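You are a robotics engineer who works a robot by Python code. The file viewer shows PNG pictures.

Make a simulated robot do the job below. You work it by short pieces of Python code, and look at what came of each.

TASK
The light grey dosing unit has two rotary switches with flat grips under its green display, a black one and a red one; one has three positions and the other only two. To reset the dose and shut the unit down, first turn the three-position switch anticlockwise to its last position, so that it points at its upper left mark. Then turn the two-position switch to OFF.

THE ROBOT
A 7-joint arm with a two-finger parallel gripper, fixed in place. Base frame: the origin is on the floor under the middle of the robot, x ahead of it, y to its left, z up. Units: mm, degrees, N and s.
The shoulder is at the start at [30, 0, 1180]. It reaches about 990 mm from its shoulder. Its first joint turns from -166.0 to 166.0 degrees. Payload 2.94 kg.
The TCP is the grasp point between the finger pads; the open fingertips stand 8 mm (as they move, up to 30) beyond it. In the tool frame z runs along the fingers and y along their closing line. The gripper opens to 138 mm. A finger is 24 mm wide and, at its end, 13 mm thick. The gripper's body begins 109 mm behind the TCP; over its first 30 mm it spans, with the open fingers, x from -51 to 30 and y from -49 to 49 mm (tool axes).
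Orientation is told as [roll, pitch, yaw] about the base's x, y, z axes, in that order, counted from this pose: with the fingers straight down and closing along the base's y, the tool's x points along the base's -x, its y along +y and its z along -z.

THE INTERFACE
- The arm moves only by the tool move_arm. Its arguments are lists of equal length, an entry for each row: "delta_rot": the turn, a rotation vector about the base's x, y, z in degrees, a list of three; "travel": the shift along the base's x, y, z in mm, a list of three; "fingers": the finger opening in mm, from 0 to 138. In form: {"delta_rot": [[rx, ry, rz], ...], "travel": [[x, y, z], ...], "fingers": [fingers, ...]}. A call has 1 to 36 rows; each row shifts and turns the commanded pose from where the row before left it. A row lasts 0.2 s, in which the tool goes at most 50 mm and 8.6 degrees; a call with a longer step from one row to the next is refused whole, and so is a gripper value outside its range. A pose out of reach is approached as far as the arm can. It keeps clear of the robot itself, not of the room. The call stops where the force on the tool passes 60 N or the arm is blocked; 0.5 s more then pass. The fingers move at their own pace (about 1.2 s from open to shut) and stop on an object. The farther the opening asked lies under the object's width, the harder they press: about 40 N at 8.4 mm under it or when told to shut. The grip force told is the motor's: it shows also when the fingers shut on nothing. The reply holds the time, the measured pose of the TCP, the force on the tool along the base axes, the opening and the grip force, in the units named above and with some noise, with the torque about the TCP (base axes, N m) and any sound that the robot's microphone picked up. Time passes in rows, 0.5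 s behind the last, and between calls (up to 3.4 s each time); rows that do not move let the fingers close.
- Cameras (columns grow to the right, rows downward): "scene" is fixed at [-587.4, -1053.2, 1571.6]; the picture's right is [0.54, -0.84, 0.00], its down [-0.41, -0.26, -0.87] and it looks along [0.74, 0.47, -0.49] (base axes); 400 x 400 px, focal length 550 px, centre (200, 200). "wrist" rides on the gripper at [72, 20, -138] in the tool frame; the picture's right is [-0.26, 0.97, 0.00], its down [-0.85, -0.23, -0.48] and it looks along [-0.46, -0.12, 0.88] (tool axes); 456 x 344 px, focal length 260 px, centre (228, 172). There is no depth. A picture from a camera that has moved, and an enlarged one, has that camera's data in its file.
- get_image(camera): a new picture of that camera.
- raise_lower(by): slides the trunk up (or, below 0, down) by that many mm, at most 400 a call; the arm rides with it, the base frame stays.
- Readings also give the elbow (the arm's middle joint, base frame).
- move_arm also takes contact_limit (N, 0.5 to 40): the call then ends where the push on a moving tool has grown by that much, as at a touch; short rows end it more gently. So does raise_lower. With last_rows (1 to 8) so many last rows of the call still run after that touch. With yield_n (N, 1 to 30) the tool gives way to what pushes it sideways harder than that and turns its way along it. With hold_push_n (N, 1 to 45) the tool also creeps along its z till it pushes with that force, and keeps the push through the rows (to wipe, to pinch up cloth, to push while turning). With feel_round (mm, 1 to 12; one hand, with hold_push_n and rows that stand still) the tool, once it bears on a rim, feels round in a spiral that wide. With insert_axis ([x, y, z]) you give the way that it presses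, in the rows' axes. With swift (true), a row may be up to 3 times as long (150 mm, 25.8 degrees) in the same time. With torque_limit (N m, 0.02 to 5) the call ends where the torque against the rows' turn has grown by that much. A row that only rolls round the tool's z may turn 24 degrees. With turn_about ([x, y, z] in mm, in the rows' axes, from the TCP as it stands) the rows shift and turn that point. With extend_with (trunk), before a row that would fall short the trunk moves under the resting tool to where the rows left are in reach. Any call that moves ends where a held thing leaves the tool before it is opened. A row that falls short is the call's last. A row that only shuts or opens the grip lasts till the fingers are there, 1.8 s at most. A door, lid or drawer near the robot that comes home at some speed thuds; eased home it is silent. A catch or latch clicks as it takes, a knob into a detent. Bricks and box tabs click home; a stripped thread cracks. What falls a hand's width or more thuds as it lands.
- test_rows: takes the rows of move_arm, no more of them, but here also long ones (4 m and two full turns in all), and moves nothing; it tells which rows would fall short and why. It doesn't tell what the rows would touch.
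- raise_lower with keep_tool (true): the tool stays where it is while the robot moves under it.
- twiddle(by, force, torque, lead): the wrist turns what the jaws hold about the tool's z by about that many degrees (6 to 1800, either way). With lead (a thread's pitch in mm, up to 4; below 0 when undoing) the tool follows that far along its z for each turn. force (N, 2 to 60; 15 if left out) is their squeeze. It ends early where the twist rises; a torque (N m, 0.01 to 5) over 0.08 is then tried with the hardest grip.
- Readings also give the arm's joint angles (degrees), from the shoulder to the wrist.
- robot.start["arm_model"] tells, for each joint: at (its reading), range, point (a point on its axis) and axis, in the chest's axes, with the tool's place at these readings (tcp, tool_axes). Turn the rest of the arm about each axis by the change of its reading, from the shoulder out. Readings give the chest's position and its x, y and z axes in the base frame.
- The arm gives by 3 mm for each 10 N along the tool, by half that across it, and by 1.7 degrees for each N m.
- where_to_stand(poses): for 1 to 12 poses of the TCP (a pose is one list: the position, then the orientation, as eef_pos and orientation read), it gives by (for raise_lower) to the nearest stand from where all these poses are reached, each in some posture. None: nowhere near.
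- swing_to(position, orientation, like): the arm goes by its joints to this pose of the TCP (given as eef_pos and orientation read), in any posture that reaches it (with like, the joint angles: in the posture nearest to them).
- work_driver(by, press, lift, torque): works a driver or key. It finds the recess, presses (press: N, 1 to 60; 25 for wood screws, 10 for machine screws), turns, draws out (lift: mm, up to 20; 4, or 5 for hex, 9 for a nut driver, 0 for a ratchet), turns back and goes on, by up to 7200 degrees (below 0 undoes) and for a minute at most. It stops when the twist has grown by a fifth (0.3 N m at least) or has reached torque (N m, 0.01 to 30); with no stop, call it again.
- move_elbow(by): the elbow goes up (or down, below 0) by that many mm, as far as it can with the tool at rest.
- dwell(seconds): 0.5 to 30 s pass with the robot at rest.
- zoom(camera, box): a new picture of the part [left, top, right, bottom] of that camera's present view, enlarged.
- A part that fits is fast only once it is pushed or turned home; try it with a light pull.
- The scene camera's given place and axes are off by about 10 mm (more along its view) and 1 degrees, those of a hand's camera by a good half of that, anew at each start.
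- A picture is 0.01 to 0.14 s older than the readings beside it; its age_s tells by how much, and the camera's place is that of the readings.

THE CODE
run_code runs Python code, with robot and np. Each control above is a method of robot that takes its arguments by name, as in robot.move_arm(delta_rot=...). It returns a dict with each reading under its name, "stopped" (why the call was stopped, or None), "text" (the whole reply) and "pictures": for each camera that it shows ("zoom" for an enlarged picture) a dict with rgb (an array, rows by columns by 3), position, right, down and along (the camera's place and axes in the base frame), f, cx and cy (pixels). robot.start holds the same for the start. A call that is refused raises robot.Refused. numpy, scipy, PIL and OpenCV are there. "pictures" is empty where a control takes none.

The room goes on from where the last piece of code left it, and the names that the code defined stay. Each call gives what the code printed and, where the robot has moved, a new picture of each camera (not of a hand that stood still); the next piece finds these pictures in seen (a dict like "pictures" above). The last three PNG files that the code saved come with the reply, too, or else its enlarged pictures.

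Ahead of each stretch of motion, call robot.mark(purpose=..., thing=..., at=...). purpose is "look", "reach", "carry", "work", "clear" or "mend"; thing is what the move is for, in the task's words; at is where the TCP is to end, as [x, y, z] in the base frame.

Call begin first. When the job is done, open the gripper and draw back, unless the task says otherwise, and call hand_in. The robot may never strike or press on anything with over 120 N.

Request:
begin()

```text
The code runs in /workdir/runs/start0.
time_s: 0.0
eef_pos: [73.4, -408.4, 1192.7]
orientation: [0.0, 0.1, 0.0]
force: [0.1, -0.5, -0.7]
wrist_torque: [0.0, 0.04, -0.01]
opening: 138.0
gripper_force: 0.0
joint angles: [85.6, 5.1, 1.8, 102.0, -0.2, 72.9, -83.7]
elbow: [36.0, -64.7, 1534.1]
trunk travel left (down, up): [-400.0, 54.0]
chest position: [0.7, 0.9, 1180.4]
chest axes: [[1.0, 0.0004, 0.0], [-0.0004, 1.0, 0.0], [0.0, 0.0, 1.0]]
at 0 s; pictures: scene, wrist
```

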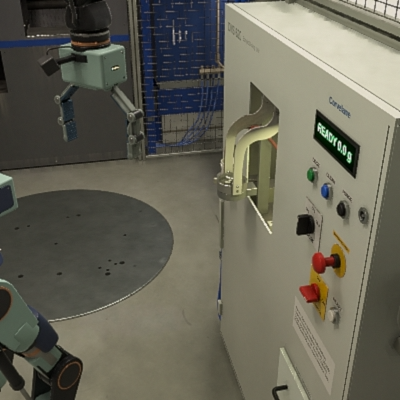

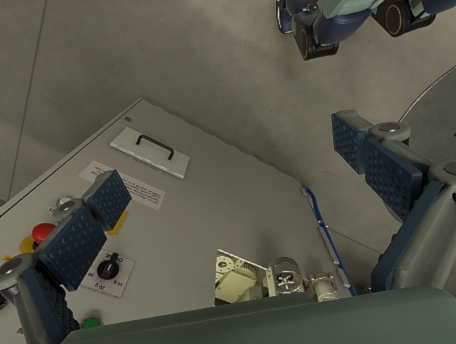

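```python
import json
from PIL import Image
print({k:v for k,v in robot.start.items() if k not in('pictures','text')})
for c,p in robot.start['pictures'].items():
    print(c,{k:v for k,v in p.items() if k!='rgb'})
z1=robot.zoom(camera='scene',box=[270,140,390,340])
z2=robot.zoom(camera='scene',box=[280,190,346,256])
z3=robot.zoom(camera='wrist',box=[70,230,150,310])
for i,z in enumerate((z1,z2,z3)):
    p=z['pictures']['zoom'];print(p['rgb'].shape,{k:v for k,v in p.items() if k!='rgb'})
    Image.fromarray(p['rgb']).save(f'z{i}.png')
```

```text
{'stopped': None, 'time_s': 0.0, 'eef_pos': [73.4, -408.4, 1192.7], 'orientation': [0.0, 0.1, 0.0], 'force': [0.1, -0.5, -0.7], 'wrist_torque': [0.0, 0.04, -0.01], 'opening': 138.0, 'gripper_force': 0.0, 'joint angles': [85.6, 5.1, 1.8, 102.0, -0.2, 72.9, -83.7], 'elbow': [36.0, -64.7, 1534.1], 'trunk travel left (down, up)': [-400.0, 54.0], 'chest position': [0.7, 0.9, 1180.4], 'chest axes': [[1.0, 0.0004, 0.0], [-0.0004, 1.0, 0.0], [0.0, 0.0, 1.0]], 'arm_model': {'at': [85.56, 5.08, 1.83, 102.04, -0.17, 72.89, -83.72], 'range': [[-164.0, 164.0], [-84.0, 118.0], [-147.0, 147.0], [2.0, 147.0], [-164.0, 164.0], [-115.0, 115.0], [-172.0, 172.0]], 'point': [[30.0, 0.0, -140.0], [30.0, 0.0, 0.0], [30.7, -9.5, 107.6], [36.2, -65.6, 355.6], [49.0, -182.0, 355.3], [73.9, -408.1, 285.2], [73.9, -408.1, 215.2]], 'axis': [[0.0, 0.0, -1.0], [0.997, 0.0774, 0.0], [0.0068, -0.0882, 0.9961], [0.994, 0.109, 0.0028], [0.105, -0.9499, -0.2943], [0.9939, 0.1099, 0.0], [0.0, 0.0001, -1.0]], 'slides': [False, False, False, False, False, False, False], 'tcp': [73.9, -408.1, 13.2], 'tool_axes': [[-1.0, -0.0005, 0.0], [-0.0005, 1.0, 0.0001], [0.0, 0.0001, -1.0]]}}
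scene {'position': array([ -587.4, -1053.2,  1571.6]), 'right': array([ 0.5382, -0.8428,  0.    ]), 'down': array([-0.4101, -0.2619, -0.8736]), 'along': array([ 0.7363,  0.4702, -0.4866]), 'f': 549.5, 'cx': 200.0, 'cy': 200.0, 'age_s': 0.057}
wrist {'position': array([   2. , -387.7, 1329.7]), 'right': array([2.625e-01, 9.649e-01, 5.000e-04]), 'down': array([ 0.8492, -0.2312,  0.4748]), 'along': array([ 0.4583, -0.1242, -0.8801]), 'f': 259.6, 'cx': 228.0, 'cy': 172.0, 'age_s': 0.046}
(400, 400, 3) {'position': array([ -587.4, -1053.2,  1571.6]), 'right': array([ 0.5382, -0.8428,  0.    ]), 'down': array([-0.4101, -0.2619, -0.8736]), 'along': array([ 0.7363,  0.4702, -0.4866]), 'f': 1099.0, 'cx': 0.0, 'cy': 120.0, 'age_s': 0.057}
(400, 400, 3) {'position': array([ -587.4, -1053.2,  1571.6]), 'right': array([ 0.5382, -0.8428,  0.    ]), 'down': array([-0.4101, -0.2619, -0.8736]), 'along': array([ 0.7363,  0.4702, -0.4866]), 'f': 3330.3, 'cx': -484.8, 'cy': 60.6, 'age_s': 0.057}
(344, 456, 3) {'position': array([   2. , -387.7, 1329.7]), 'right': array([2.625e-01, 9.649e-01, 5.000e-04]), 'down': array([ 0.8492, -0.2312,  0.4748]), 'along': array([ 0.4583, -0.1242, -0.8801]), 'f': 1116.1, 'cx': 735.4, 'cy': -249.4, 'age_s': 0.046}
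at 0 s; pictures: z0.png, z1.png, z2.png
```

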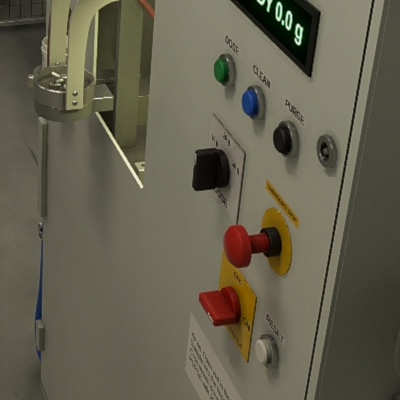

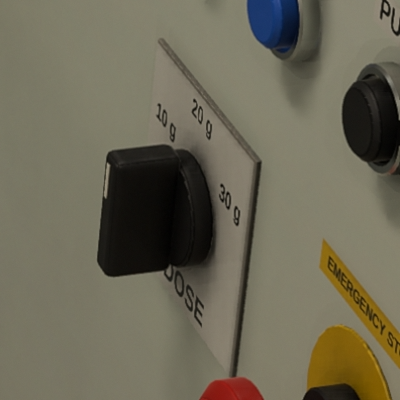

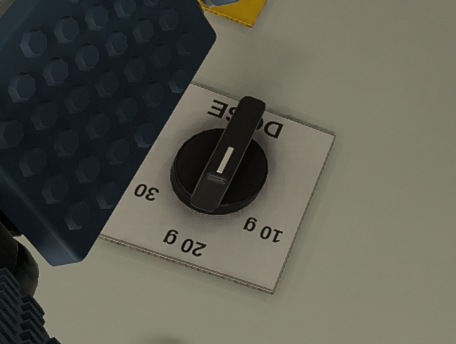

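```python
def zm(cam,box,name,scale=2):
    z=robot.zoom(camera=cam,box=box)['pictures']['zoom']
    im=Image.fromarray(z['rgb']);im=im.resize((im.width*scale,im.height*scale),Image.LANCZOS);im.save(name)
    return z
zs_red=zm('scene',[285,260,351,326],'a.png')
zs_blk=zm('scene',[280,190,346,256],'b.png')
zw=zm('wrist',[20,170,172,285],'c.png')
```

```text
at 0 s; pictures: a.png, b.png, c.png
```

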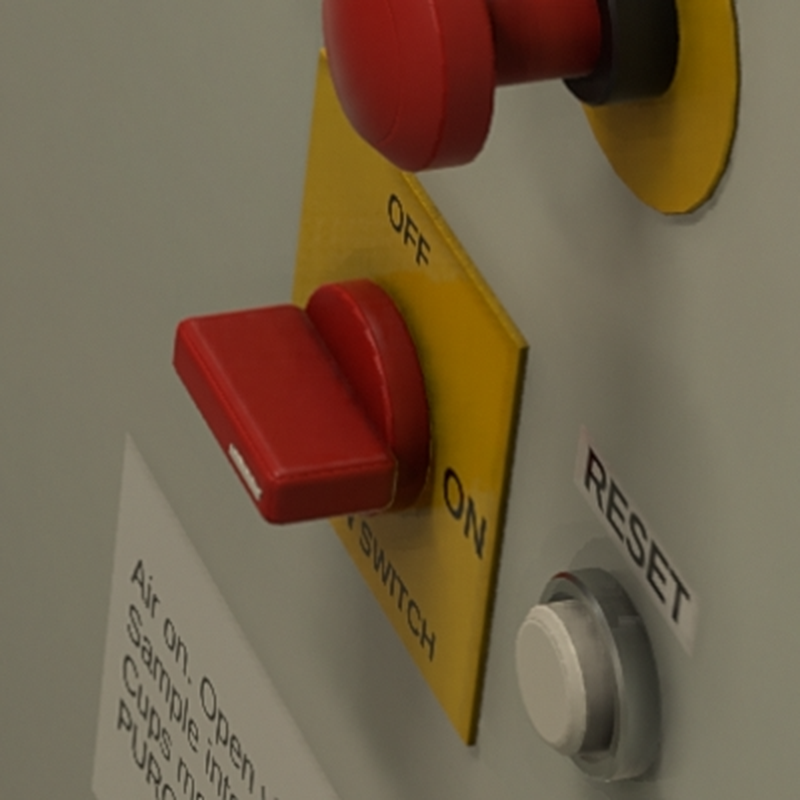

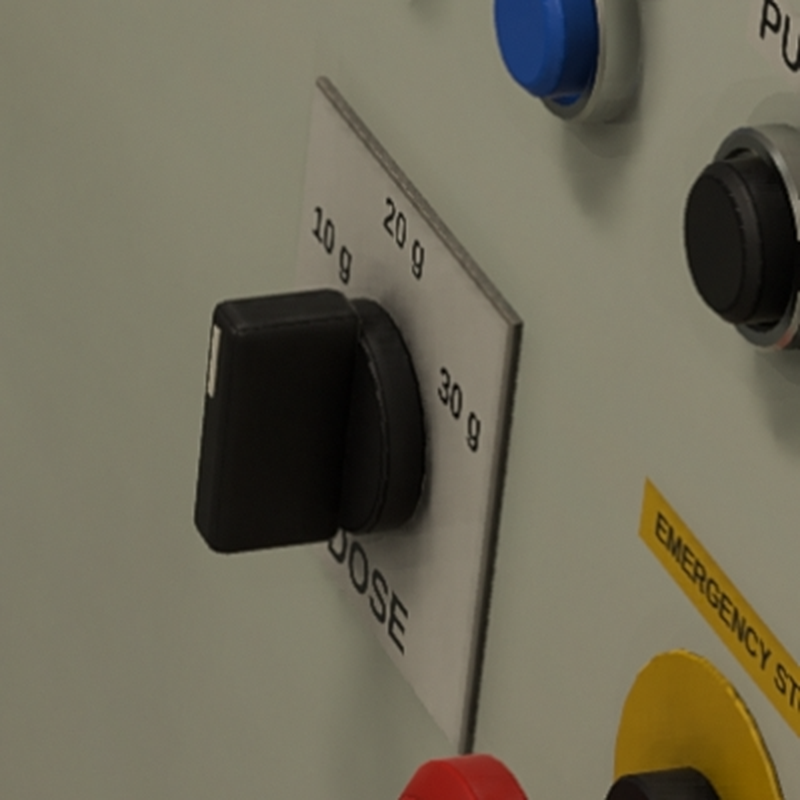

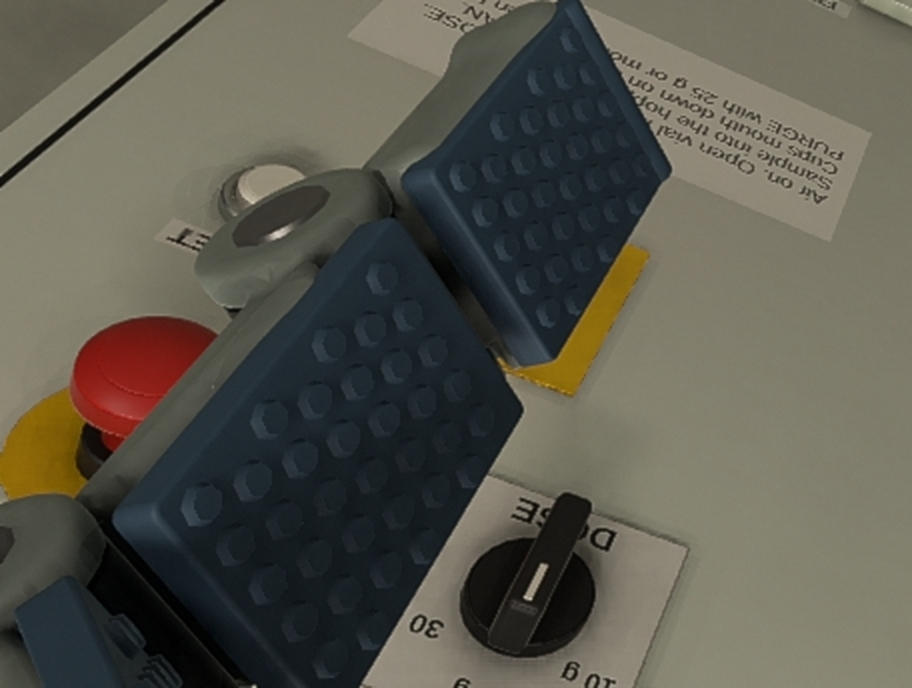

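```python
def ray(p,u,v,s=1):
    u=u/s;v=v/s
    d=p['along']+p['right']*(u-p['cx'])/p['f']+p['down']*(v-p['cy'])/p['f']
    return np.array(p['position'],float),d/np.linalg.norm(d)
def tri(*rs):
    A=np.zeros((3,3));b=np.zeros(3)
    for o,d in rs:
        M=np.eye(3)-np.outer(d,d);A+=M;b+=M@o
    x=np.linalg.solve(A,b)
    return x,[round(float(np.linalg.norm(np.cross(x-o,d))),1) for o,d in rs]
def proj(p,X,s=1):
    d=np.array(X)-p['position'];z=d@p['along']
    return np.array([p['cx']+p['f']*(d@p['right'])/z,p['cy']+p['f']*(d@p['down'])/z])*s
np.set_printoptions(precision=1,suppress=True)
zw2=z3['pictures']['zoom']
pts={'doseTL':(ray(zs_blk,319,80,2),ray(zw2,274,292)),
'yelTL':(ray(zs_red,321,50,2),ray(zw,573,395,2)),
'labTL':(ray(zs_red,128,433,2),ray(zw,831,240,2)),
'labBL':(ray(zs_red,93,790,2),ray(zw,871,132,2)),
'mark':(ray(zs_blk,214,360,2),ray(zw2,226,159)),
'20g':(ray(zs_blk,403,237,2),ray(zw2,184,243)),
'10g':(ray(zs_blk,332,245,2),ray(zw2,264,230)),
}
for k,v in pts.items(): print(k,*tri(*v))
s1=zm('scene',[200,200,400,400],'a.png')
s2=zm('scene',[200,0,400,200],'b.png')
w1=zm('wrist',[60,80,330,284],'c.png')
```

```text
doseTL [ 376.1 -698.5 1016.4] [4.6, 4.6]
yelTL [ 330.5 -740.8  887. ] [6.2, 6.2]
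labTL [ 380.2 -693.1  746.5] [8.6, 8.6]
labBL [ 378.8 -693.2  657.1] [9.5, 9.5]
mark [ 321.  -705.   989.9] [5.3, 5.3]
20g [ 343.8 -727.7 1010. ] [4.7, 4.7]
10g [ 364.8 -707.8  991.8] [5.0, 5.0]
at 0 s; pictures: a.png, b.png, c.png
```

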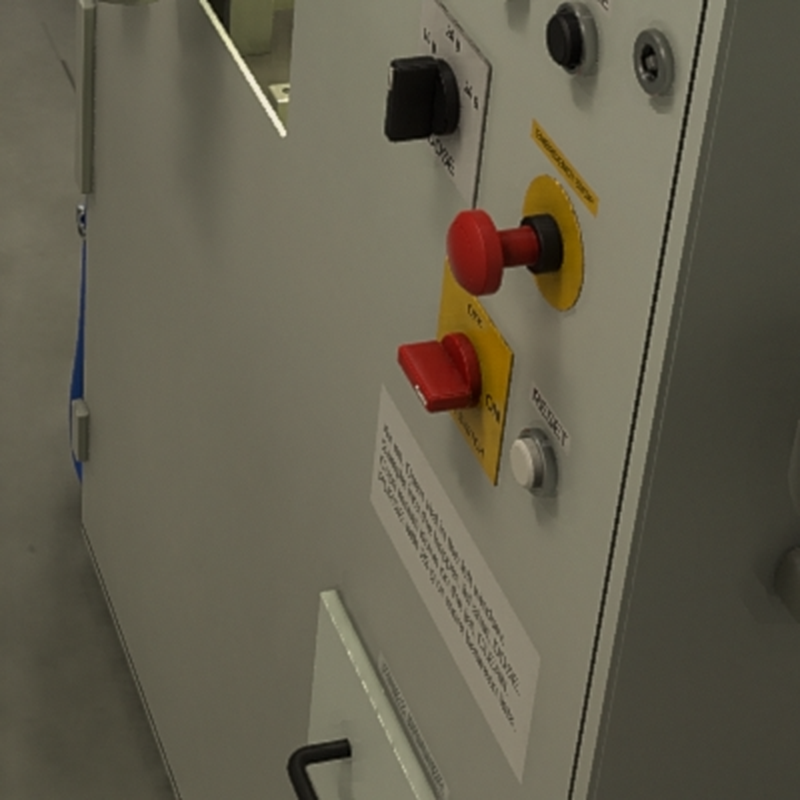

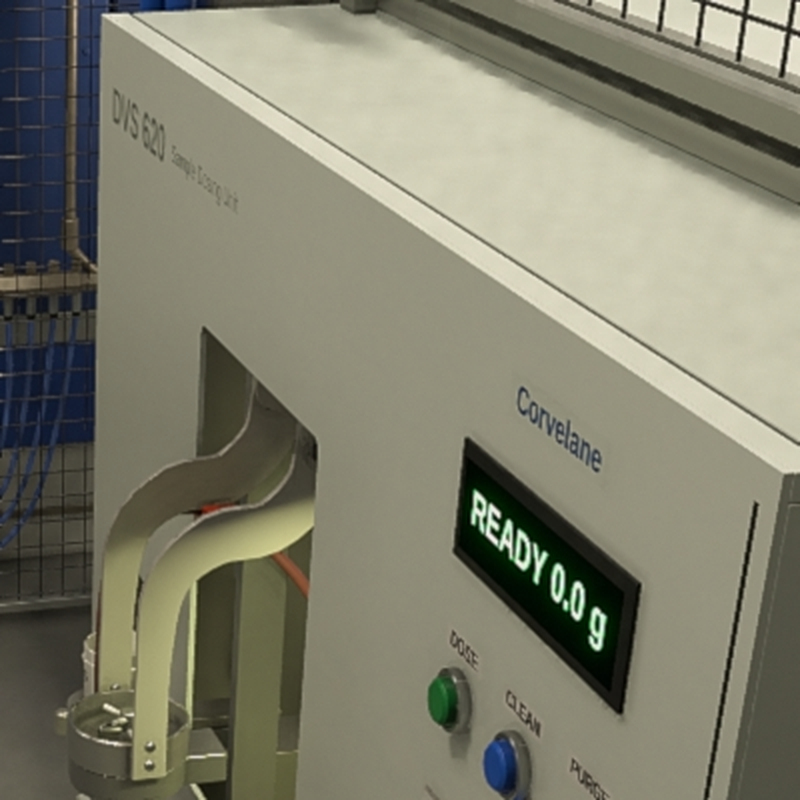

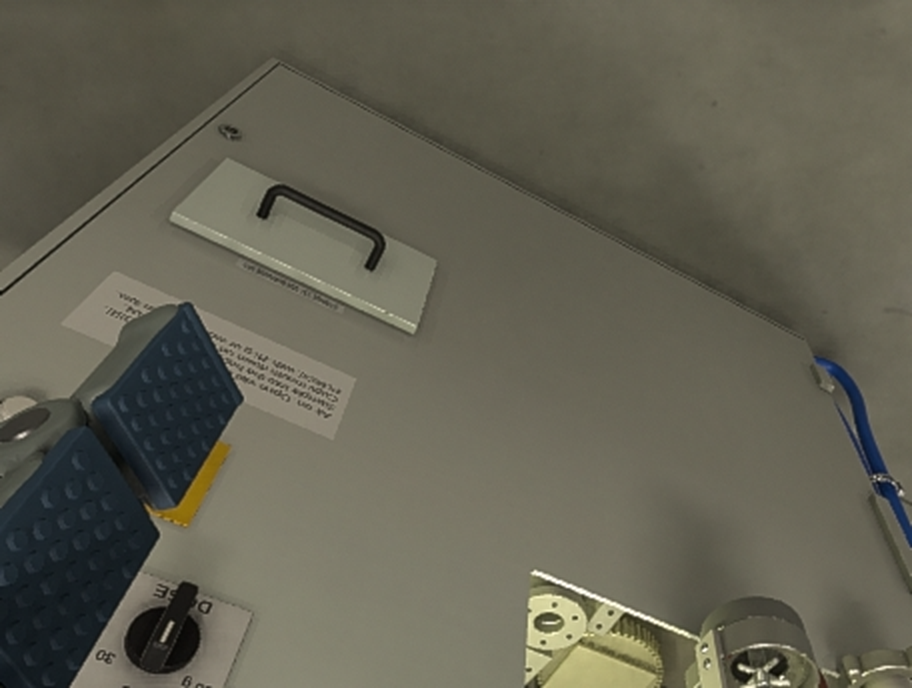

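```python
def hdir(p,a,b,s=2):
    n=np.cross(ray(p,*a,s)[1],ray(p,*b,s)[1]);d=np.cross(n,[0,0,1.]);d/=np.linalg.norm(d)
    if d[0]<0:d=-d
    return np.degrees(np.arctan2(d[1],d[0]))
print('wrist bottom',hdir(w1,(279,62),(803,338)))
print('wrist drawer',hdir(w1,(171,219),(414,333)))
print('wrist label',hdir(w1,(62,322),(333,438)),hdir(w1,(113,271),(355,377)))
print('scene top',hdir(s2,(103,15),(783,474)))
print('scene disp',hdir(s2,(455,551),(620,714)))
print('scene label',hdir(s1,(383,386),(540,659)),hdir(s1,(370,499),(521,781)))
print('scene bottom',hdir(s1,(83,527),(176,798)))
for k,v in {'labTR':(ray(s1,540,659,2),ray(w1,62,322,2)),'labBR':(ray(s1,521,781,2),ray(w1,113,271,2)),'labTL':(ray(s1,383,386,2),ray(w1,333,438,2)),
 'botL':(ray(s1,83,527,2),ray(w1,803,338,2)),'winBR':(ray(s1,285,136,2),ray(w1,532,571,2)),'drawerTL':(ray(s1,321,593,2),ray(w1,414,333,2))}.items(): print(k,*tri(*v))
```

```text
wrist bottom 45.30892515433165
wrist drawer 45.252401137602305
wrist label 45.25522857380337 45.8625576418533
scene top 44.845798065937956
scene disp 44.50734842844518
scene label 44.74263460166733 44.953308641851635
scene bottom 44.19604068889851
labTR [ 220.3 -848.4  750.3] [8.1, 8.1]
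labBR [ 219.3 -848.3  664.5] [8.9, 8.9]
labTL [ 380.3 -693.8  744.7] [8.3, 8.3]
botL [ 872.5 -201.1    5.3] [19.6, 19.6]
winBR [ 518.9 -559.7  796.1] [8.2, 8.2]
drawerTL [ 398.8 -660.7  551.1] [7.2, 7.2]
at 0 s; pictures: none, as the robot has not moved
```

```python
from scipy.spatial.transform import Rotation as Rot
a=np.radians(45.0)
Lf=np.array([np.cos(a),np.sin(a),0]);N=np.array([np.sin(a),-np.cos(a),0]);U=np.array([0,0,1.]);Rt=-Lf
def pc(X): return np.array([X@Rt,X[2],X@N])
def bc(r,z,d): return Rt*r+U*z+N*d
def onp(p,u,v,s,d):
    o,dd=ray(p,u,v,s);t=(d-o@N)/(dd@N);return pc(o+t*dd)
D=758
print('wrist plate')
for k,uv in {'TL':(274,292),'BL':(335,133),'20':(184,243),'10':(264,230),'30num':(146,192)}.items(): print(k,onp(zw2,*uv,1,D))
print('disc',onp(zw2,219,168,1,D-8), 'gripfront bottom',onp(zw2,253,99,1,D-33),'gripfront top',onp(zw2,217,175,1,D-33), 'w',onp(zw2,207,173,1,D-33),onp(zw2,228,179,1,D-33))
print('scene plate')
for k,uv in {'TL':(319,80),'TR':(513,324),'BR':(460,756),'20':(403,237),'10':(332,245),'30':(459,408)}.items(): print(k,onp(zs_blk,*uv,2,D))
print('grip front',onp(zs_blk,221,312,2,D-33),onp(zs_blk,203,535,2,D-33))
print('yellow')
for k,uv in {'TL':(321,50),'TR':(523,348),'BR':(469,745),'OFF':(408,230),'ON':(465,512)}.items(): print(k,onp(zs_red,*uv,2,D))
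print('red grip front',onp(zs_red,176,345,2,D-33),onp(zs_red,268,497,2,D-33))
print('estop base',onp(s1,552,243,2,D),'reset',onp(s1,537,463,2,D))
print('estop head',pc(tri(ray(s1,462,252,2),ray(zw,143,352,2))[0]))
def Rtool(roll):  # roll: camera's place, degrees anticlockwise from up as seen facing the panel
    r=np.radians(roll);x=U*np.cos(r)+Lf*np.sin(r);return np.column_stack([x,np.cross(N,x),N])
R0=np.diag([-1.,1,-1])
def Rof(o): return Rot.from_euler('xyz',o,degrees=True).as_matrix()@R0
def oof(R): return Rot.from_matrix(R@R0.T).as_euler('xyz',degrees=True)
Rc=Rof(robot.start['orientation']);Pc=np.array(robot.start['eef_pos'])
def rowsto(seq,P,R):
    dr=[];tr=[]
    for p,r in seq:
        dr.append(Rot.from_matrix(r@R.T).as_rotvec(degrees=True).tolist());tr.append((p-P).tolist());P,R=p,r
    return dr,tr
for r0 in(-180,0):
    seq=[(bc(272,977,630),Rtool(r0)),(bc(272,977,738),Rtool(r0)),(bc(272,977,738),Rtool(r0+60)),(bc(272,977,660),Rtool(r0+60)),(bc(320,850,660),Rtool(-90)),(bc(320,850,738),Rtool(-90)),(bc(320,850,738),Rtool(0)),(bc(320,850,600),Rtool(0))]
    dr,tr=rowsto(seq,Pc,Rc)
    print(r0,robot.test_rows(delta_rot=dr,travel=tr,fingers=[40]*len(dr))['text'])
```

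```text
wrist plate
TL [ 229.1 1012.2  758. ]
BL [230.5 923.3 758. ]
20 [ 272.6 1004.2  758. ]
10 [243.6 986.1 758. ]
30num [297.1 987.5 758. ]
disc [273.7 970.2 750. ] gripfront bottom [274.  949.3 725. ] gripfront top [273.1 992.6 725. ] w [277.2 993.3 725. ] [268.2 992.7 725. ]
scene plate
TL [ 235.9 1025.6  758. ]
TR [ 317.7 1024.9  758. ]
BR [318.2 941.7 758. ]
20 [ 274.8 1016.7  758. ]
10 [ 248.1 1000.   758. ]
30 [ 302.5 1000.   758. ]
grip front [ 279.1 1008.9  725. ] [280.9 966.4 725. ]
yellow
TL [296.1 897.2 758. ]
TR [379.9 897.4 758. ]
BR [380.8 814.5 758. ]
OFF [335.9 888.3 758. ]
ON [368.5 854.3 758. ]
red grip front [321.9 858.9 725. ] [363.  858.9 725. ]
estop base [401.5 979.  758. ] reset [418.2 861.3 758. ]
estop head [402.5 976.1 709.4]
-180 every row is in reach
0 every row is in reach
at 0 s; pictures: scene, wrist
```

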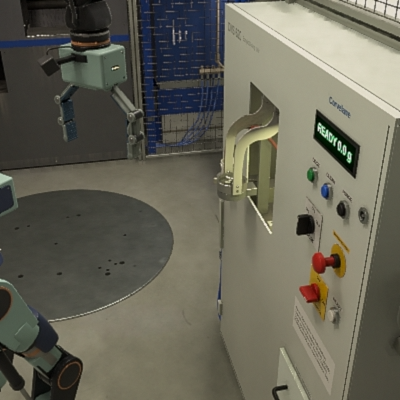

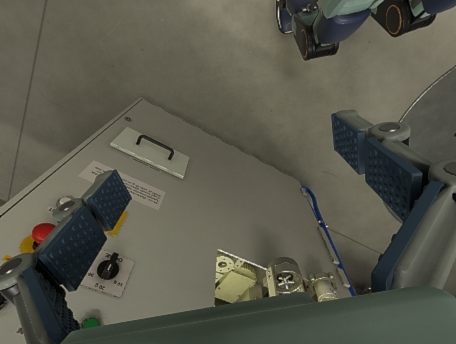

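```python
from scipy.spatial.transform import Slerp
cmdP=Pc.copy();cmdR=Rc.copy();cmdF=138.
def ease(t): return t*t*(3-2*t)
def plan(P1,R1,F1,n,via=None):
    sl=Slerp([0,1],Rot.from_matrix([cmdR,R1]));seq=[];fs=[]
    for i in range(1,n+1):
        s=ease(i/n)
        p=cmdP+(P1-cmdP)*s if via is None else (1-s)**2*cmdP+2*s*(1-s)*via+s*s*P1
        seq.append((p,sl(s).as_matrix()));fs.append(float(cmdF+(F1-cmdF)*s))
    dr,tr=rowsto(seq,cmdP,cmdR)
    return dict(delta_rot=dr,travel=tr,fingers=fs)
def show(r):
    print(r['text']);print('panel coords',pc(np.array(r['eef_pos'])))
    R=Rof(r['orientation']);print('roll',np.degrees(np.arctan2(R[:,0]@Lf,R[:,0]@U)).round(1),'z axis off',np.degrees(pc(R[:,2])[:2]))
P1=bc(274,974,645);R1=Rtool(-180)
rows=plan(P1,R1,42,20)
print(np.linalg.norm(rows['delta_rot'],axis=1).max(),np.linalg.norm(rows['travel'],axis=1).max())
t=robot.test_rows(**rows)['text'];print(t)
if 'every row' in t:
    robot.mark(purpose='reach',thing='black three-position switch',at=P1.tolist())
    r=robot.move_arm(**rows);show(r);cmdP,cmdR,cmdF=P1,R1,42.
```

```text
7.363424662811048 28.149675556253897
every row is in reach
time_s: 4.5
eef_pos: [263.3, -649.0, 974.0]
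orientation: [75.5, -90.0, -120.6]
force: [-0.8, 0.1, 0.6]
wrist_torque: [0.03, -0.02, -0.04]
opening: 41.5
gripper_force: 0.3
joint angles: [87.8, 64.4, 3.5, 101.4, 137.6, 77.3, -172.7]
elbow: [44.4, -337.1, 1304.7]
joints allow a turn about the tool's z of: [360.0, -30.0]
trunk travel left (down, up): [-400.0, 54.0]
chest position: [0.1, 0.8, 1181.4]
chest axes: [[1.0, 0.0, 0.0], [0.0, 1.0, 0.0], [0.0, 0.0, 1.0]]
panel coords [272.7 974.  645.1]
roll 180.0 z axis off [0.1 0. ]
at 4 s; pictures: scene, wrist
```

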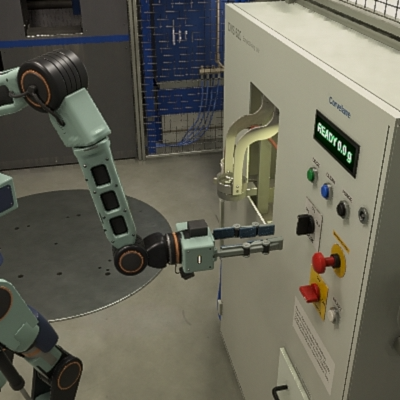

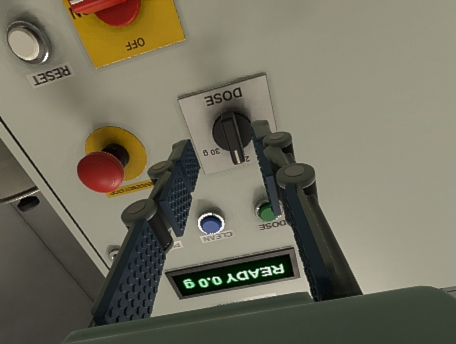

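```python
W1=seen['wrist'];S1=seen['scene'];r1=r
print({k:v for k,v in W1.items() if k!='rgb'})
wa=zm('wrist',[165,65,297,180],'a.png')
wb=zm('wrist',[0,0,200,150],'b.png')
sa=zm('scene',[235,195,335,295],'c.png')
def fine(seq,P,R,step=8,mm=40):
    out=[]
    for p,q in seq:
        ang=Rot.from_matrix(q@R.T).magnitude()*57.3;n=int(max(1,np.ceil(ang/step),np.ceil(np.linalg.norm(p-P)/mm)))
        sl=Slerp([0,1],Rot.from_matrix([R,q]))
        out+=[(P+(p-P)*i/n,sl(i/n).as_matrix()) for i in range(1,n+1)];P,R=p,q
    return out
seq=fine([(bc(274,974,715),Rtool(-180)),(bc(274,974,715),Rtool(-112))],cmdP,cmdR,step=5)
dr,tr=rowsto(seq,cmdP,cmdR);print(len(dr),robot.test_rows(delta_rot=dr,travel=tr,fingers=[40]*len(dr))['text'])
```

```text
{'position': array([ 179.4, -537.9,  901.3]), 'right': array([0.7, 0.7, 0.3]), 'down': array([-0.5,  0.2,  0.8]), 'along': array([ 0.5, -0.7,  0.5]), 'f': 259.6, 'cx': 228.0, 'cy': 172.0, 'age_s': 0.015}
16 would fall short: row 10, 11, 12, 13, 14, 15, 16 (row 10: joint 5, 7 at its end (1 is at the shoulder); short by 2.0 mm and 3.0 degrees; another posture of the arm reaches the last pose; with extend_with the robot looks for a place from which the rows are in reach)
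at 4 s; pictures: scene, wrist, a.png, b.png, c.png
```

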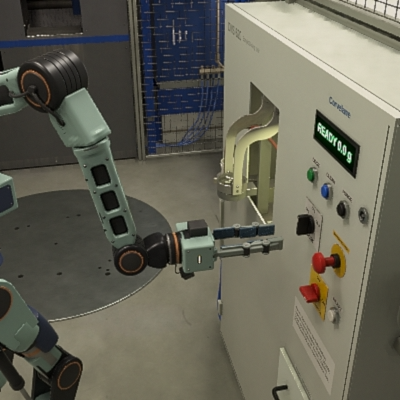

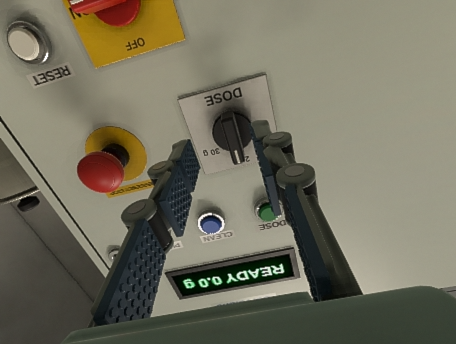

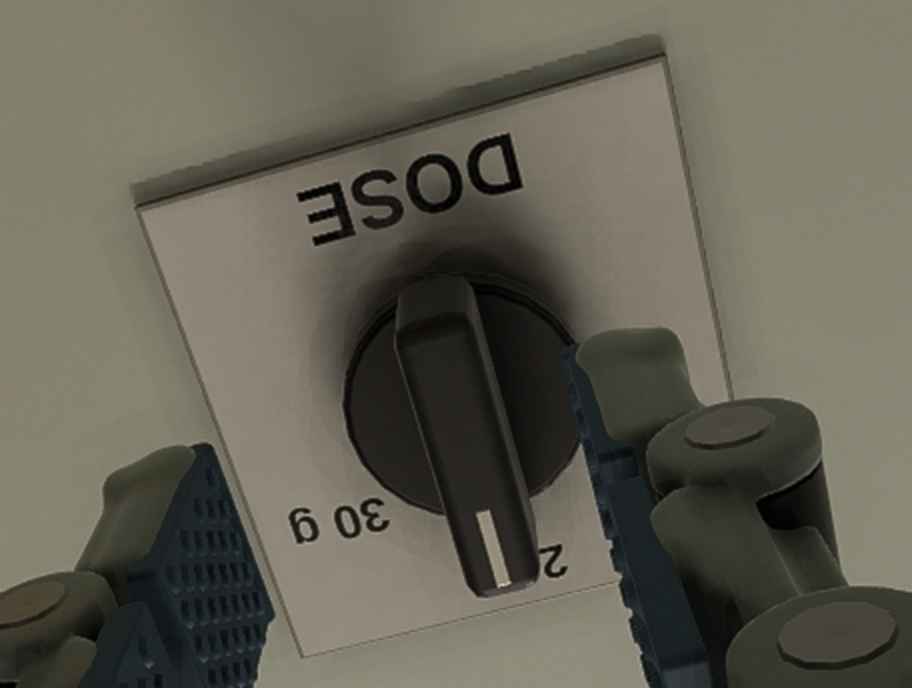

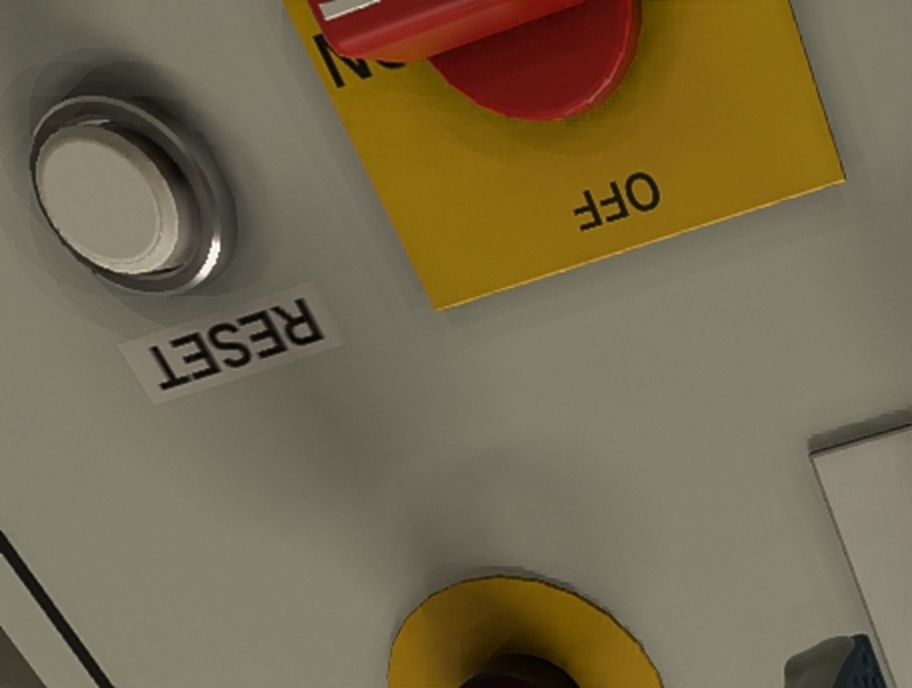

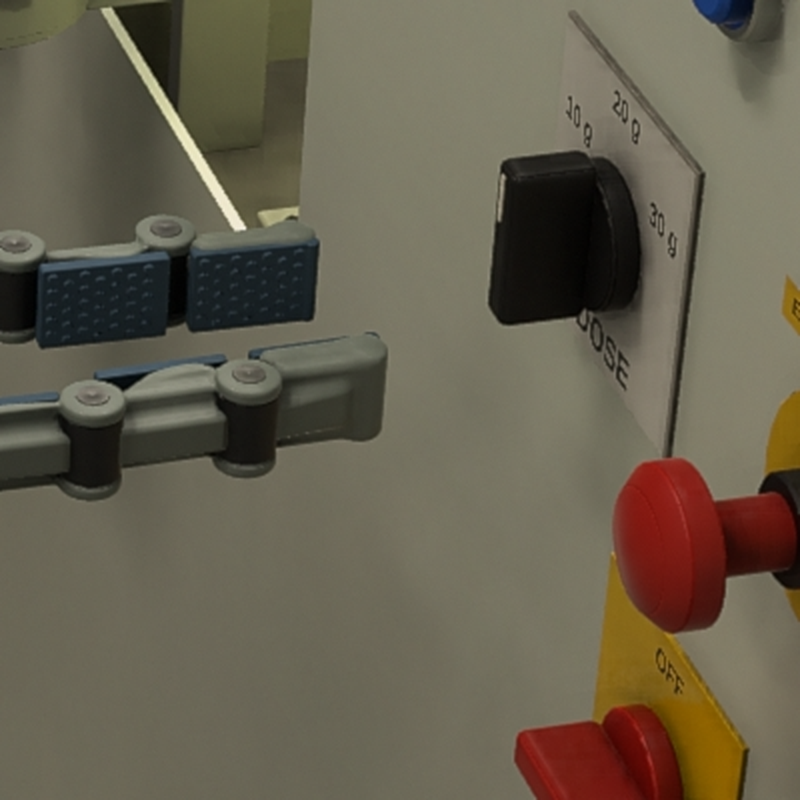

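```python
from scipy.optimize import least_squares
W0=robot.start['pictures']['wrist']
# observations: (picture, scale, kind, {name:(u,v)})
obs=[(zw2,1,'w',{'dTL':(274,292),'dBL':(335,133),'mT':(222,171),'mB':(230,147),'20':(184,243),'10':(264,230)}),
(zw,2,'w',{'yTL':(573,395),'yBL':(648,254),'lTL':(831,240),'lBL':(871,132)}),
(w1,2,'w',{'lTR':(62,322),'lBR':(113,271)}),
(wa,2,'w',{'dBL':(664,56),'dBR':(137,209),'dTR':(301,657),'mT':(504,586),'mB':(484,511),'30':(339,521)}),
(wb,2,'w',{'yTL':(845,180),'yTR':(437,310),'OFF':(617,201),'dBR':(811,455)}),
(zs_blk,2,'s',{'dTL':(318,82),'dTR':(513,324),'mT':(217,326),'mB':(211,396),'20':(403,237),'10':(332,245),'30':(459,408)}),
(zs_red,2,'s',{'yTL':(320,52),'yTR':(523,348),'yBR':(469,745),'OFF':(408,230),'lTL':(128,433),'lBL':(93,790)}),
(s1,2,'s',{'lTR':(540,659),'lBR':(521,781)})]
def corr(p,e):
    B=np.column_stack([p['right'],p['down'],p['along']]);B2=B@Rot.from_rotvec(e[3:],degrees=True).as_matrix()
    q=dict(p);q['position']=np.array(p['position'])+B@e[:3];q['right'],q['down'],q['along']=B2.T;return q
def model(g):
    h,d,br,bz,bs,yr,yz,ys,gd,m0,m1,d2,l0,l1,lz0,lz1,d3=g[:17]
    hh=np.radians(h);n=np.array([np.sin(hh),-np.cos(hh),0]);rt=-np.array([np.cos(hh),np.sin(hh),0]);O=bc(274,0,0)+N*d
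    f=lambda r,z,o=0:O+rt*(r-274)+U*z-n*o
    P={'dTL':f(br-bs,bz+bs),'dTR':f(br+bs,bz+bs),'dBL':f(br-bs,bz-bs),'dBR':f(br+bs,bz-bs),'mT':f(br,bz+m1,gd),'mB':f(br,bz+m0,gd),
    'yTL':f(yr-ys,yz+ys,d2),'yTR':f(yr+ys,yz+ys,d2),'yBL':f(yr-ys,yz-ys,d2),'yBR':f(yr+ys,yz-ys,d2),
    'lTL':f(l0,lz1,d3),'lTR':f(l1,lz1,d3),'lBL':f(l0,lz0,d3),'lBR':f(l1,lz0,d3),
    '20':f(*g[17:19]),'10':f(*g[19:21]),'30':f(*g[21:23]),'OFF':f(*g[23:25],d2)}
    return P,f
g0=np.array([45,758,274,975,42,336,850,42,33,8,20,0,222,444,660,748,-2,274,1008,246,992,302,992,336,882.])
def fit(extra=None):
    def res(x):
        ew,es,g=x[:6],x[6:12],x[12:37];P,f=model(g);out=[]
        for p,s,k,d in obs:
            q=corr(p,ew if k=='w' else es)
            for nme,uv in d.items():
                X=P[nme];dist=np.linalg.norm(X-q['position']);sig=max(1.5,0.5*p['f']*s/dist if k=='w' else 0,0.0012*p['f']*s if k=='w' else 0)
                out+=list((proj(q,X,s)-uv)/sig)
        out+=list(ew/[4,4,5,.5,.5,.5])+list(es/[8,8,14,.8,.8,.8])+[g[11]/1,(g[16]+2)/1]
        if extra: out+=extra(x)
        return np.array(out)
    s=least_squares(res,np.r_[np.zeros(12),g0]);sd=np.sqrt(np.diag(np.linalg.inv(s.jac.T@s.jac)))
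    print('rms',np.sqrt(np.mean(s.fun**2)).round(2),'max',abs(s.fun).max().round(1));print('ew',s.x[:6].round(2),'es',s.x[6:12].round(2))
    for nm,v,e in zip('h d br bz bs yr yz ys gd m0 m1 d2'.split(),s.x[12:],sd[12:]): print(nm,round(v,1),'+-',round(e,1),end=' | ')
    print();print('marks',s.x[29:37]);return s.x
X=fit()
cw=lambda p:corr(p,X[:6]);cs=lambda p:corr(p,X[6:12])
Rm=Rof(r1['orientation']);Pm=np.array(r1['eef_pos'])
for nm,a_,b_ in (('left pad lower tip',(315,318),(570,346)),):
    x,e=tri(ray(cs(sa),*a_,2),ray(cw(wa),*b_,2));print(nm,Rm.T@(x-Pm),e)
```

```text
rms 0.72 max 2.1
ew [-1.1  0.8 -4.9 -0.7 -0.   0.2] es [ -3.5  -1.  -16.7   0.2  -0.4   0.3]
h 44.9 +- 0.2 | d 749.6 +- 1.7 | br 274.0 +- 3.4 | bz 986.0 +- 1.7 | bs 42.3 +- 0.3 | yr 334.5 +- 3.4 | yz 855.3 +- 1.9 | ys 42.4 +- 0.3 | gd 32.5 +- 0.3 | m0 8.3 +- 0.3 | m1 21.7 +- 0.3 | d2 -0.1 +- 0.3 | 
marks [ 273.3 1020.5  245.2 1003.2  301.3 1003.6  333.6  889.5]
left pad lower tip [15.2 17.7 31.2] [0.1, 0.1]
at 4 s; pictures: none, as the robot has not moved
```

```python
cmdRoll=-180.
def prof(n,ramp=3):
    w=np.minimum(1,np.minimum(np.arange(1,n+1),np.arange(n,0,-1))/(ramp+1));return np.cumsum(w)/w.sum()
def planroll(P1,roll1,F1,n,ramp=3,via=None):
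    ss=prof(n,ramp)
    seq=[((cmdP+(P1-cmdP)*s) if via is None else (1-s)**2*cmdP+2*s*(1-s)*via+s*s*P1,Rtool(cmdRoll+(roll1-cmdRoll)*s)) for s in ss]
    dr,tr=rowsto(seq,cmdP,Rtool(cmdRoll))
    return dict(delta_rot=dr,travel=tr,fingers=[float(cmdF+(F1-cmdF)*s) for s in ss])
P1=bc(274,983,668)
rows=planroll(P1,-360,36,24,ramp=2)
print(np.linalg.norm(rows['delta_rot'],axis=1).max())
dr,tr=rowsto(fine([(bc(274,983,712),Rtool(0)),(bc(274,983,712),Rtool(68))],P1,Rtool(0),step=8,mm=50),P1,Rtool(0))
t=robot.test_rows(delta_rot=rows['delta_rot']+dr,travel=rows['travel']+tr,fingers=rows['fingers']+[36]*len(dr))['text'];print(t)
if 'every row' in t:
    robot.mark(purpose='reach',thing='black three-position switch',at=P1.tolist())
    r=robot.move_arm(**rows);show(r);cmdP,cmdRoll,cmdF=P1,0.,36.;r2=r
    wc=zm('wrist',[165,65,297,180],'a.png')
    sb=zm('scene',[255,190,335,270],'b.png')
```

```text
8.181818181818281
every row is in reach
time_s: 9.8
eef_pos: [279.7, -664.2, 983.5]
orientation: [-82.2, 89.7, 52.8]
force: [0.7, 0.3, 0.0]
wrist_torque: [0.01, 0.03, 0.04]
opening: 36.9
gripper_force: 0.0
joint angles: [116.8, 76.6, 43.1, 98.8, 122.3, 49.6, -14.3]
elbow: [-107.9, -329.9, 1239.5]
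joints allow a turn about the tool's z of: [260.0, -210.0]
trunk travel left (down, up): [-400.0, 54.0]
chest position: [-0.0, -0.8, 1178.5]
chest axes: [[1.0, 0.0, 0.0001], [0.0, 1.0, -0.0001], [-0.0001, 0.0001, 1.0]]
panel coords [271.9 983.5 667.4]
roll -0.3 z axis off [-0. -0.]
at 10 s; pictures: scene, wrist, a.png, b.png
```

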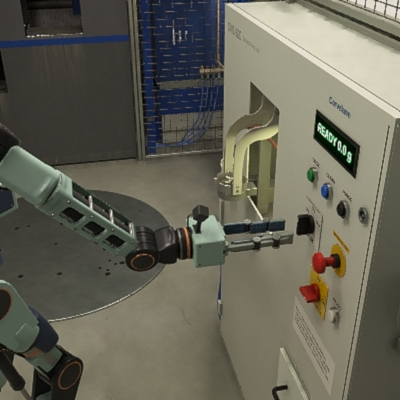

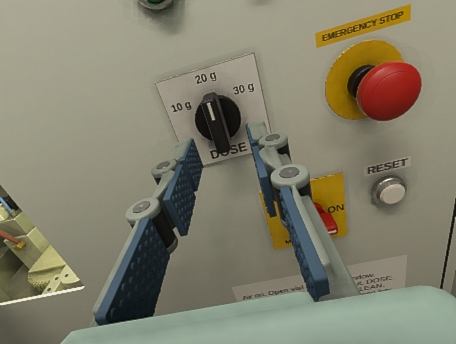

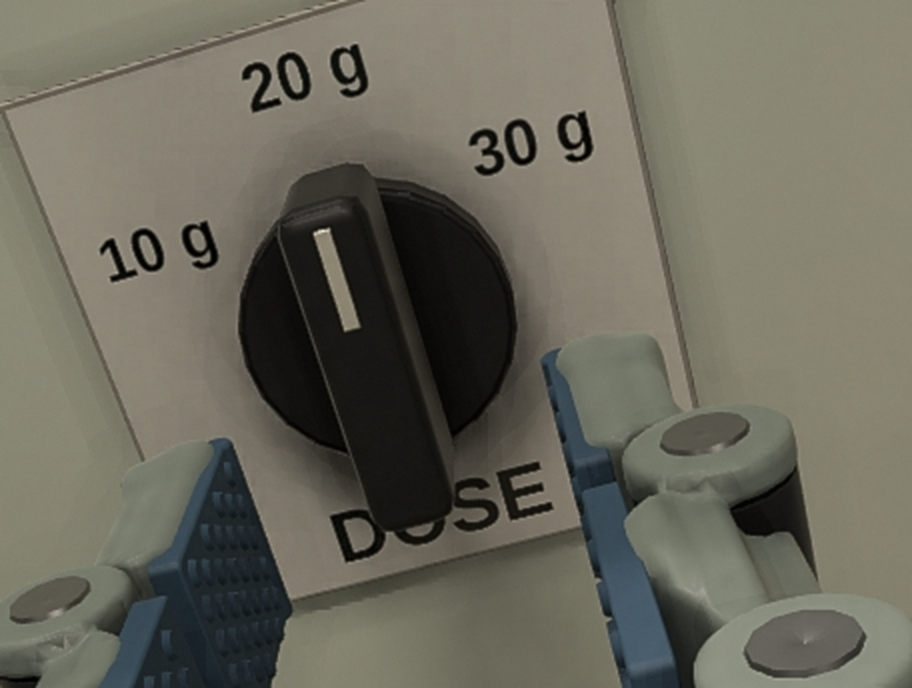

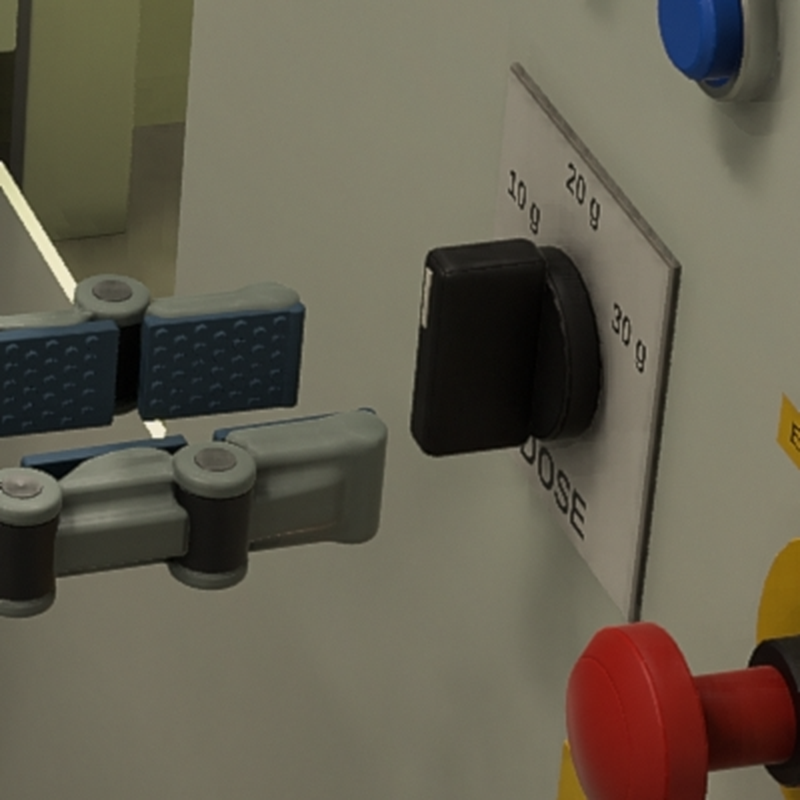

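```python
wd=zm('wrist',[140,45,300,175],'a.png')
we=zm('wrist',[250,150,410,270],'b.png')
print(wd['f'],wd['cx'],wd['cy'])
```

```text
686.8 249.2 336.1
at 10 s; pictures: a.png, b.png
```

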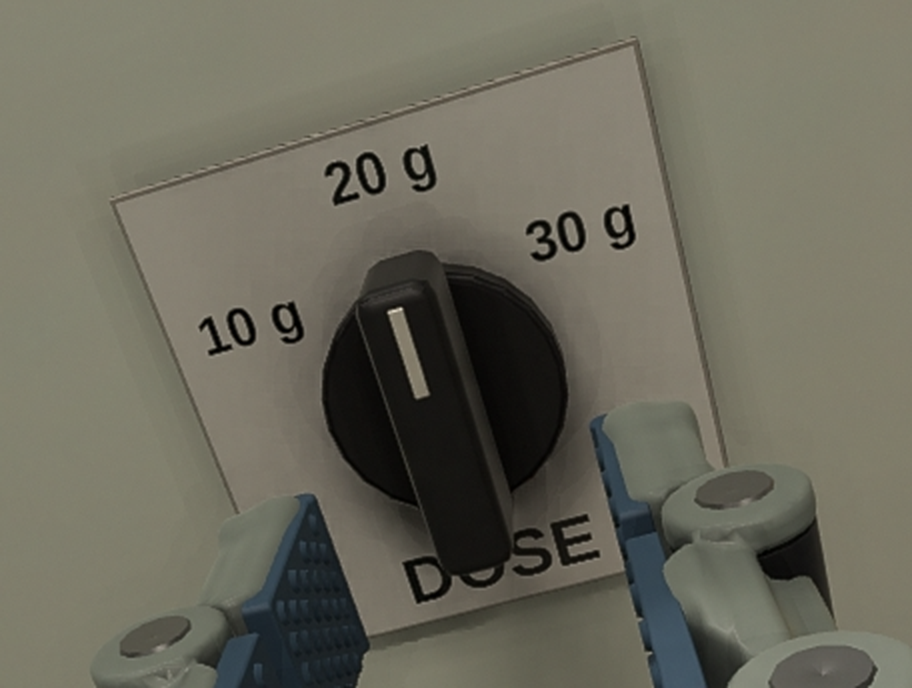

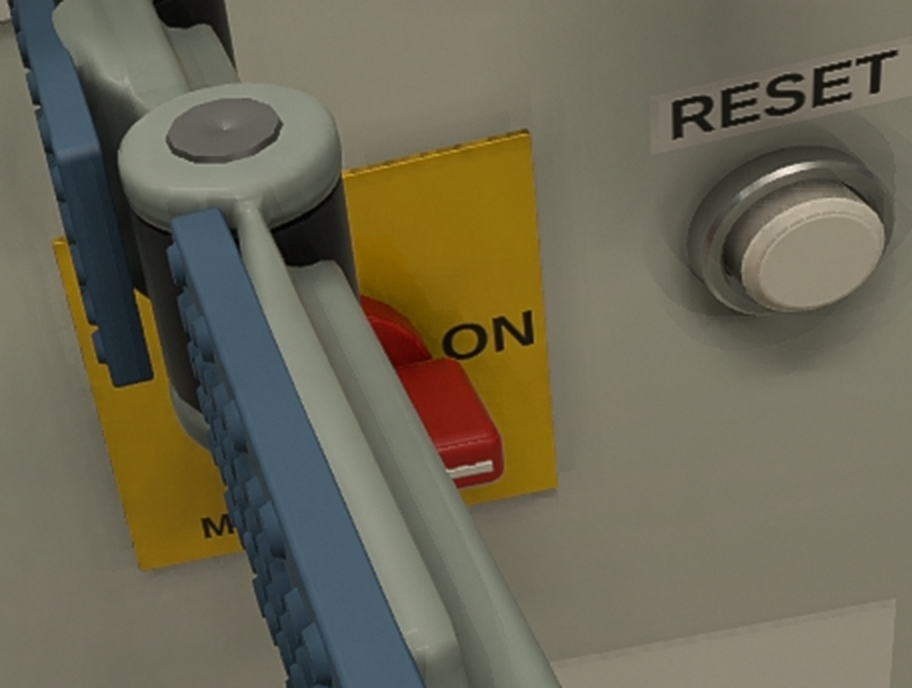

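```python
obs+=[(wd,2,'w',{'dTL':(111,203),'dTR':(637,41),'mT':(395,309),'mB':(421,397),'20':(381,176),'10':(251,326),'30':(581,231)}),
(we,2,'w',{'yTL':(53,243),'yTR':(528,133),'yBR':(556,489),'yBL':(140,570)})]
X=fit()
P,f=model(X[12:37])
Rm=Rof(r2['orientation']);Pm=np.array(r2['eef_pos'])
for nm,a_,b_ in (('left pad upper tip',(303,306),(228,440)),('left pad lower tip',(297,404),(292,606)),('right pad upper tip',(372,409),(545,354)),('left pivot',(112,290),(49,599)),('right pivot',(212,458),(704,433))):
    x,e=tri(ray(cs(sb),*a_,2),ray(cw(wc),*b_,2));print(nm,Rm.T@(x-Pm),e,pc(x))
d=X[13]
print('disc front edge',pc(tri(ray(cs(sb),540,247,2),ray(cw(wc),362,172,2))[0]))
for nm,uv in {'TL':(281,222),'TR':(366,203),'BL':(378,530),'BR':(452,515)}.items(): print(nm,onp(cw(wc),*uv,2,d-X[20]+1.5))
print('disc L,R',onp(cw(wc),239,335,2,d-8),onp(cw(wc),514,300,2,d-8))
print('red mark outer end',pc(tri(ray(cs(zs_red),260,497,2),ray(cw(we),493,466,2),ray(cw(wb),324,12,2))[0]))
print('red grip ends',onp(cs(zs_red),176,345,2,d-X[20]),onp(cs(zs_red),268,497,2,d-X[20]))
print('grip base', [onp(cs(sb),*uv,2,dd) for uv in [(545,258),(530,440)] for dd in (d-6,d-8,d-10)])
```

```text
rms 0.71 max 2.2
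ew [ 3.9  3.  -6.1 -0.7 -0.1  0.3] es [ -7.2  -4.2 -14.    0.2  -0.3   0.3]
h 44.8 +- 0.2 | d 747.8 +- 0.8 | br 269.8 +- 0.2 | bz 988.9 +- 0.2 | bs 42.3 +- 0.2 | yr 330.0 +- 0.4 | yz 858.2 +- 0.6 | ys 42.4 +- 0.2 | gd 32.5 +- 0.3 | m0 8.4 +- 0.3 | m1 21.7 +- 0.3 | d2 -0.4 +- 0.3 | 
marks [ 269.2 1023.5  241.4 1006.5  297.3 1006.7  329.1  892.4]
left pad upper tip [ 11.3 -17.8  27.6] [0.6, 0.6] [254.2 994.9 695.1]
left pad lower tip [-12.1 -17.3  27.8] [0.4, 0.4] [254.5 971.5 695.2]
right pad upper tip [10.8 21.1 28.1] [0.0, 0.0] [293.  994.2 695.6]
left pivot [ 12.8 -30.9  -9.4] [0.3, 0.3] [241.  996.5 658. ]
right pivot [ 12.9  34.2 -10.3] [0.1, 0.1] [306.1 996.2 657.2]
disc front edge [ 273.5 1013.   737.6]
TL [ 265.1 1012.3  716.8]
TR [ 275.9 1011.7  716.8]
BL [264.4 968.7 716.8]
BR [274.8 968.1 716.8]
disc L,R [250.3 993.7 739.8] [289.7 987.8 739.8]
red mark outer end [351.1 858.1 715.2]
red grip ends [311.6 860.3 715.3] [353.6 860.3 715.3]
grip base [array([ 266.9, 1008.3,  741.8]), array([ 271.2, 1011. ,  739.8]), array([ 275.5, 1013.7,  737.8]), array([268.7, 965.3, 741.8]), array([273. , 968.2, 739.8]), array([277.3, 971.2, 737.8])]
at 10 s; pictures: none, as the robot has not moved
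```

```python
goal=bc(269.4,989,706)
P1=cmdP+(goal-np.array(r2['eef_pos']))
rows=planroll(P1,0,28,7,ramp=2)
robot.mark(purpose='reach',thing='black three-position switch',at=goal.tolist())
r=robot.move_arm(**rows,contact_limit=8);show(r);cmdP,cmdF=P1,28.;r3=r
wf=zm('wrist',[150,90,310,210],'a.png')
sc=zm('scene',[265,190,335,260],'b.png')
```

```text
time_s: 12.2
eef_pos: [306.6, -690.3, 987.3]
orientation: [-95.5, 89.7, 39.6]
force: [0.9, 0.3, -0.3]
wrist_torque: [-0.02, 0.02, 0.01]
opening: 28.5
gripper_force: 0.1
joint angles: [112.4, 77.8, 43.9, 92.5, 123.7, 47.0, -12.7]
elbow: [-84.2, -338.1, 1229.0]
joints allow a turn about the tool's z of: [260.0, -210.0]
trunk travel left (down, up): [-400.0, 54.0]
chest position: [0.1, -0.9, 1178.5]
chest axes: [[1.0, 0.0, 0.0], [0.0, 1.0, 0.0], [0.0, 0.0, 1.0]]
panel coords [271.3 987.3 704.9]
roll -0.3 z axis off [-0.1  0. ]
at 12 s; pictures: scene, wrist, a.png, b.png
```

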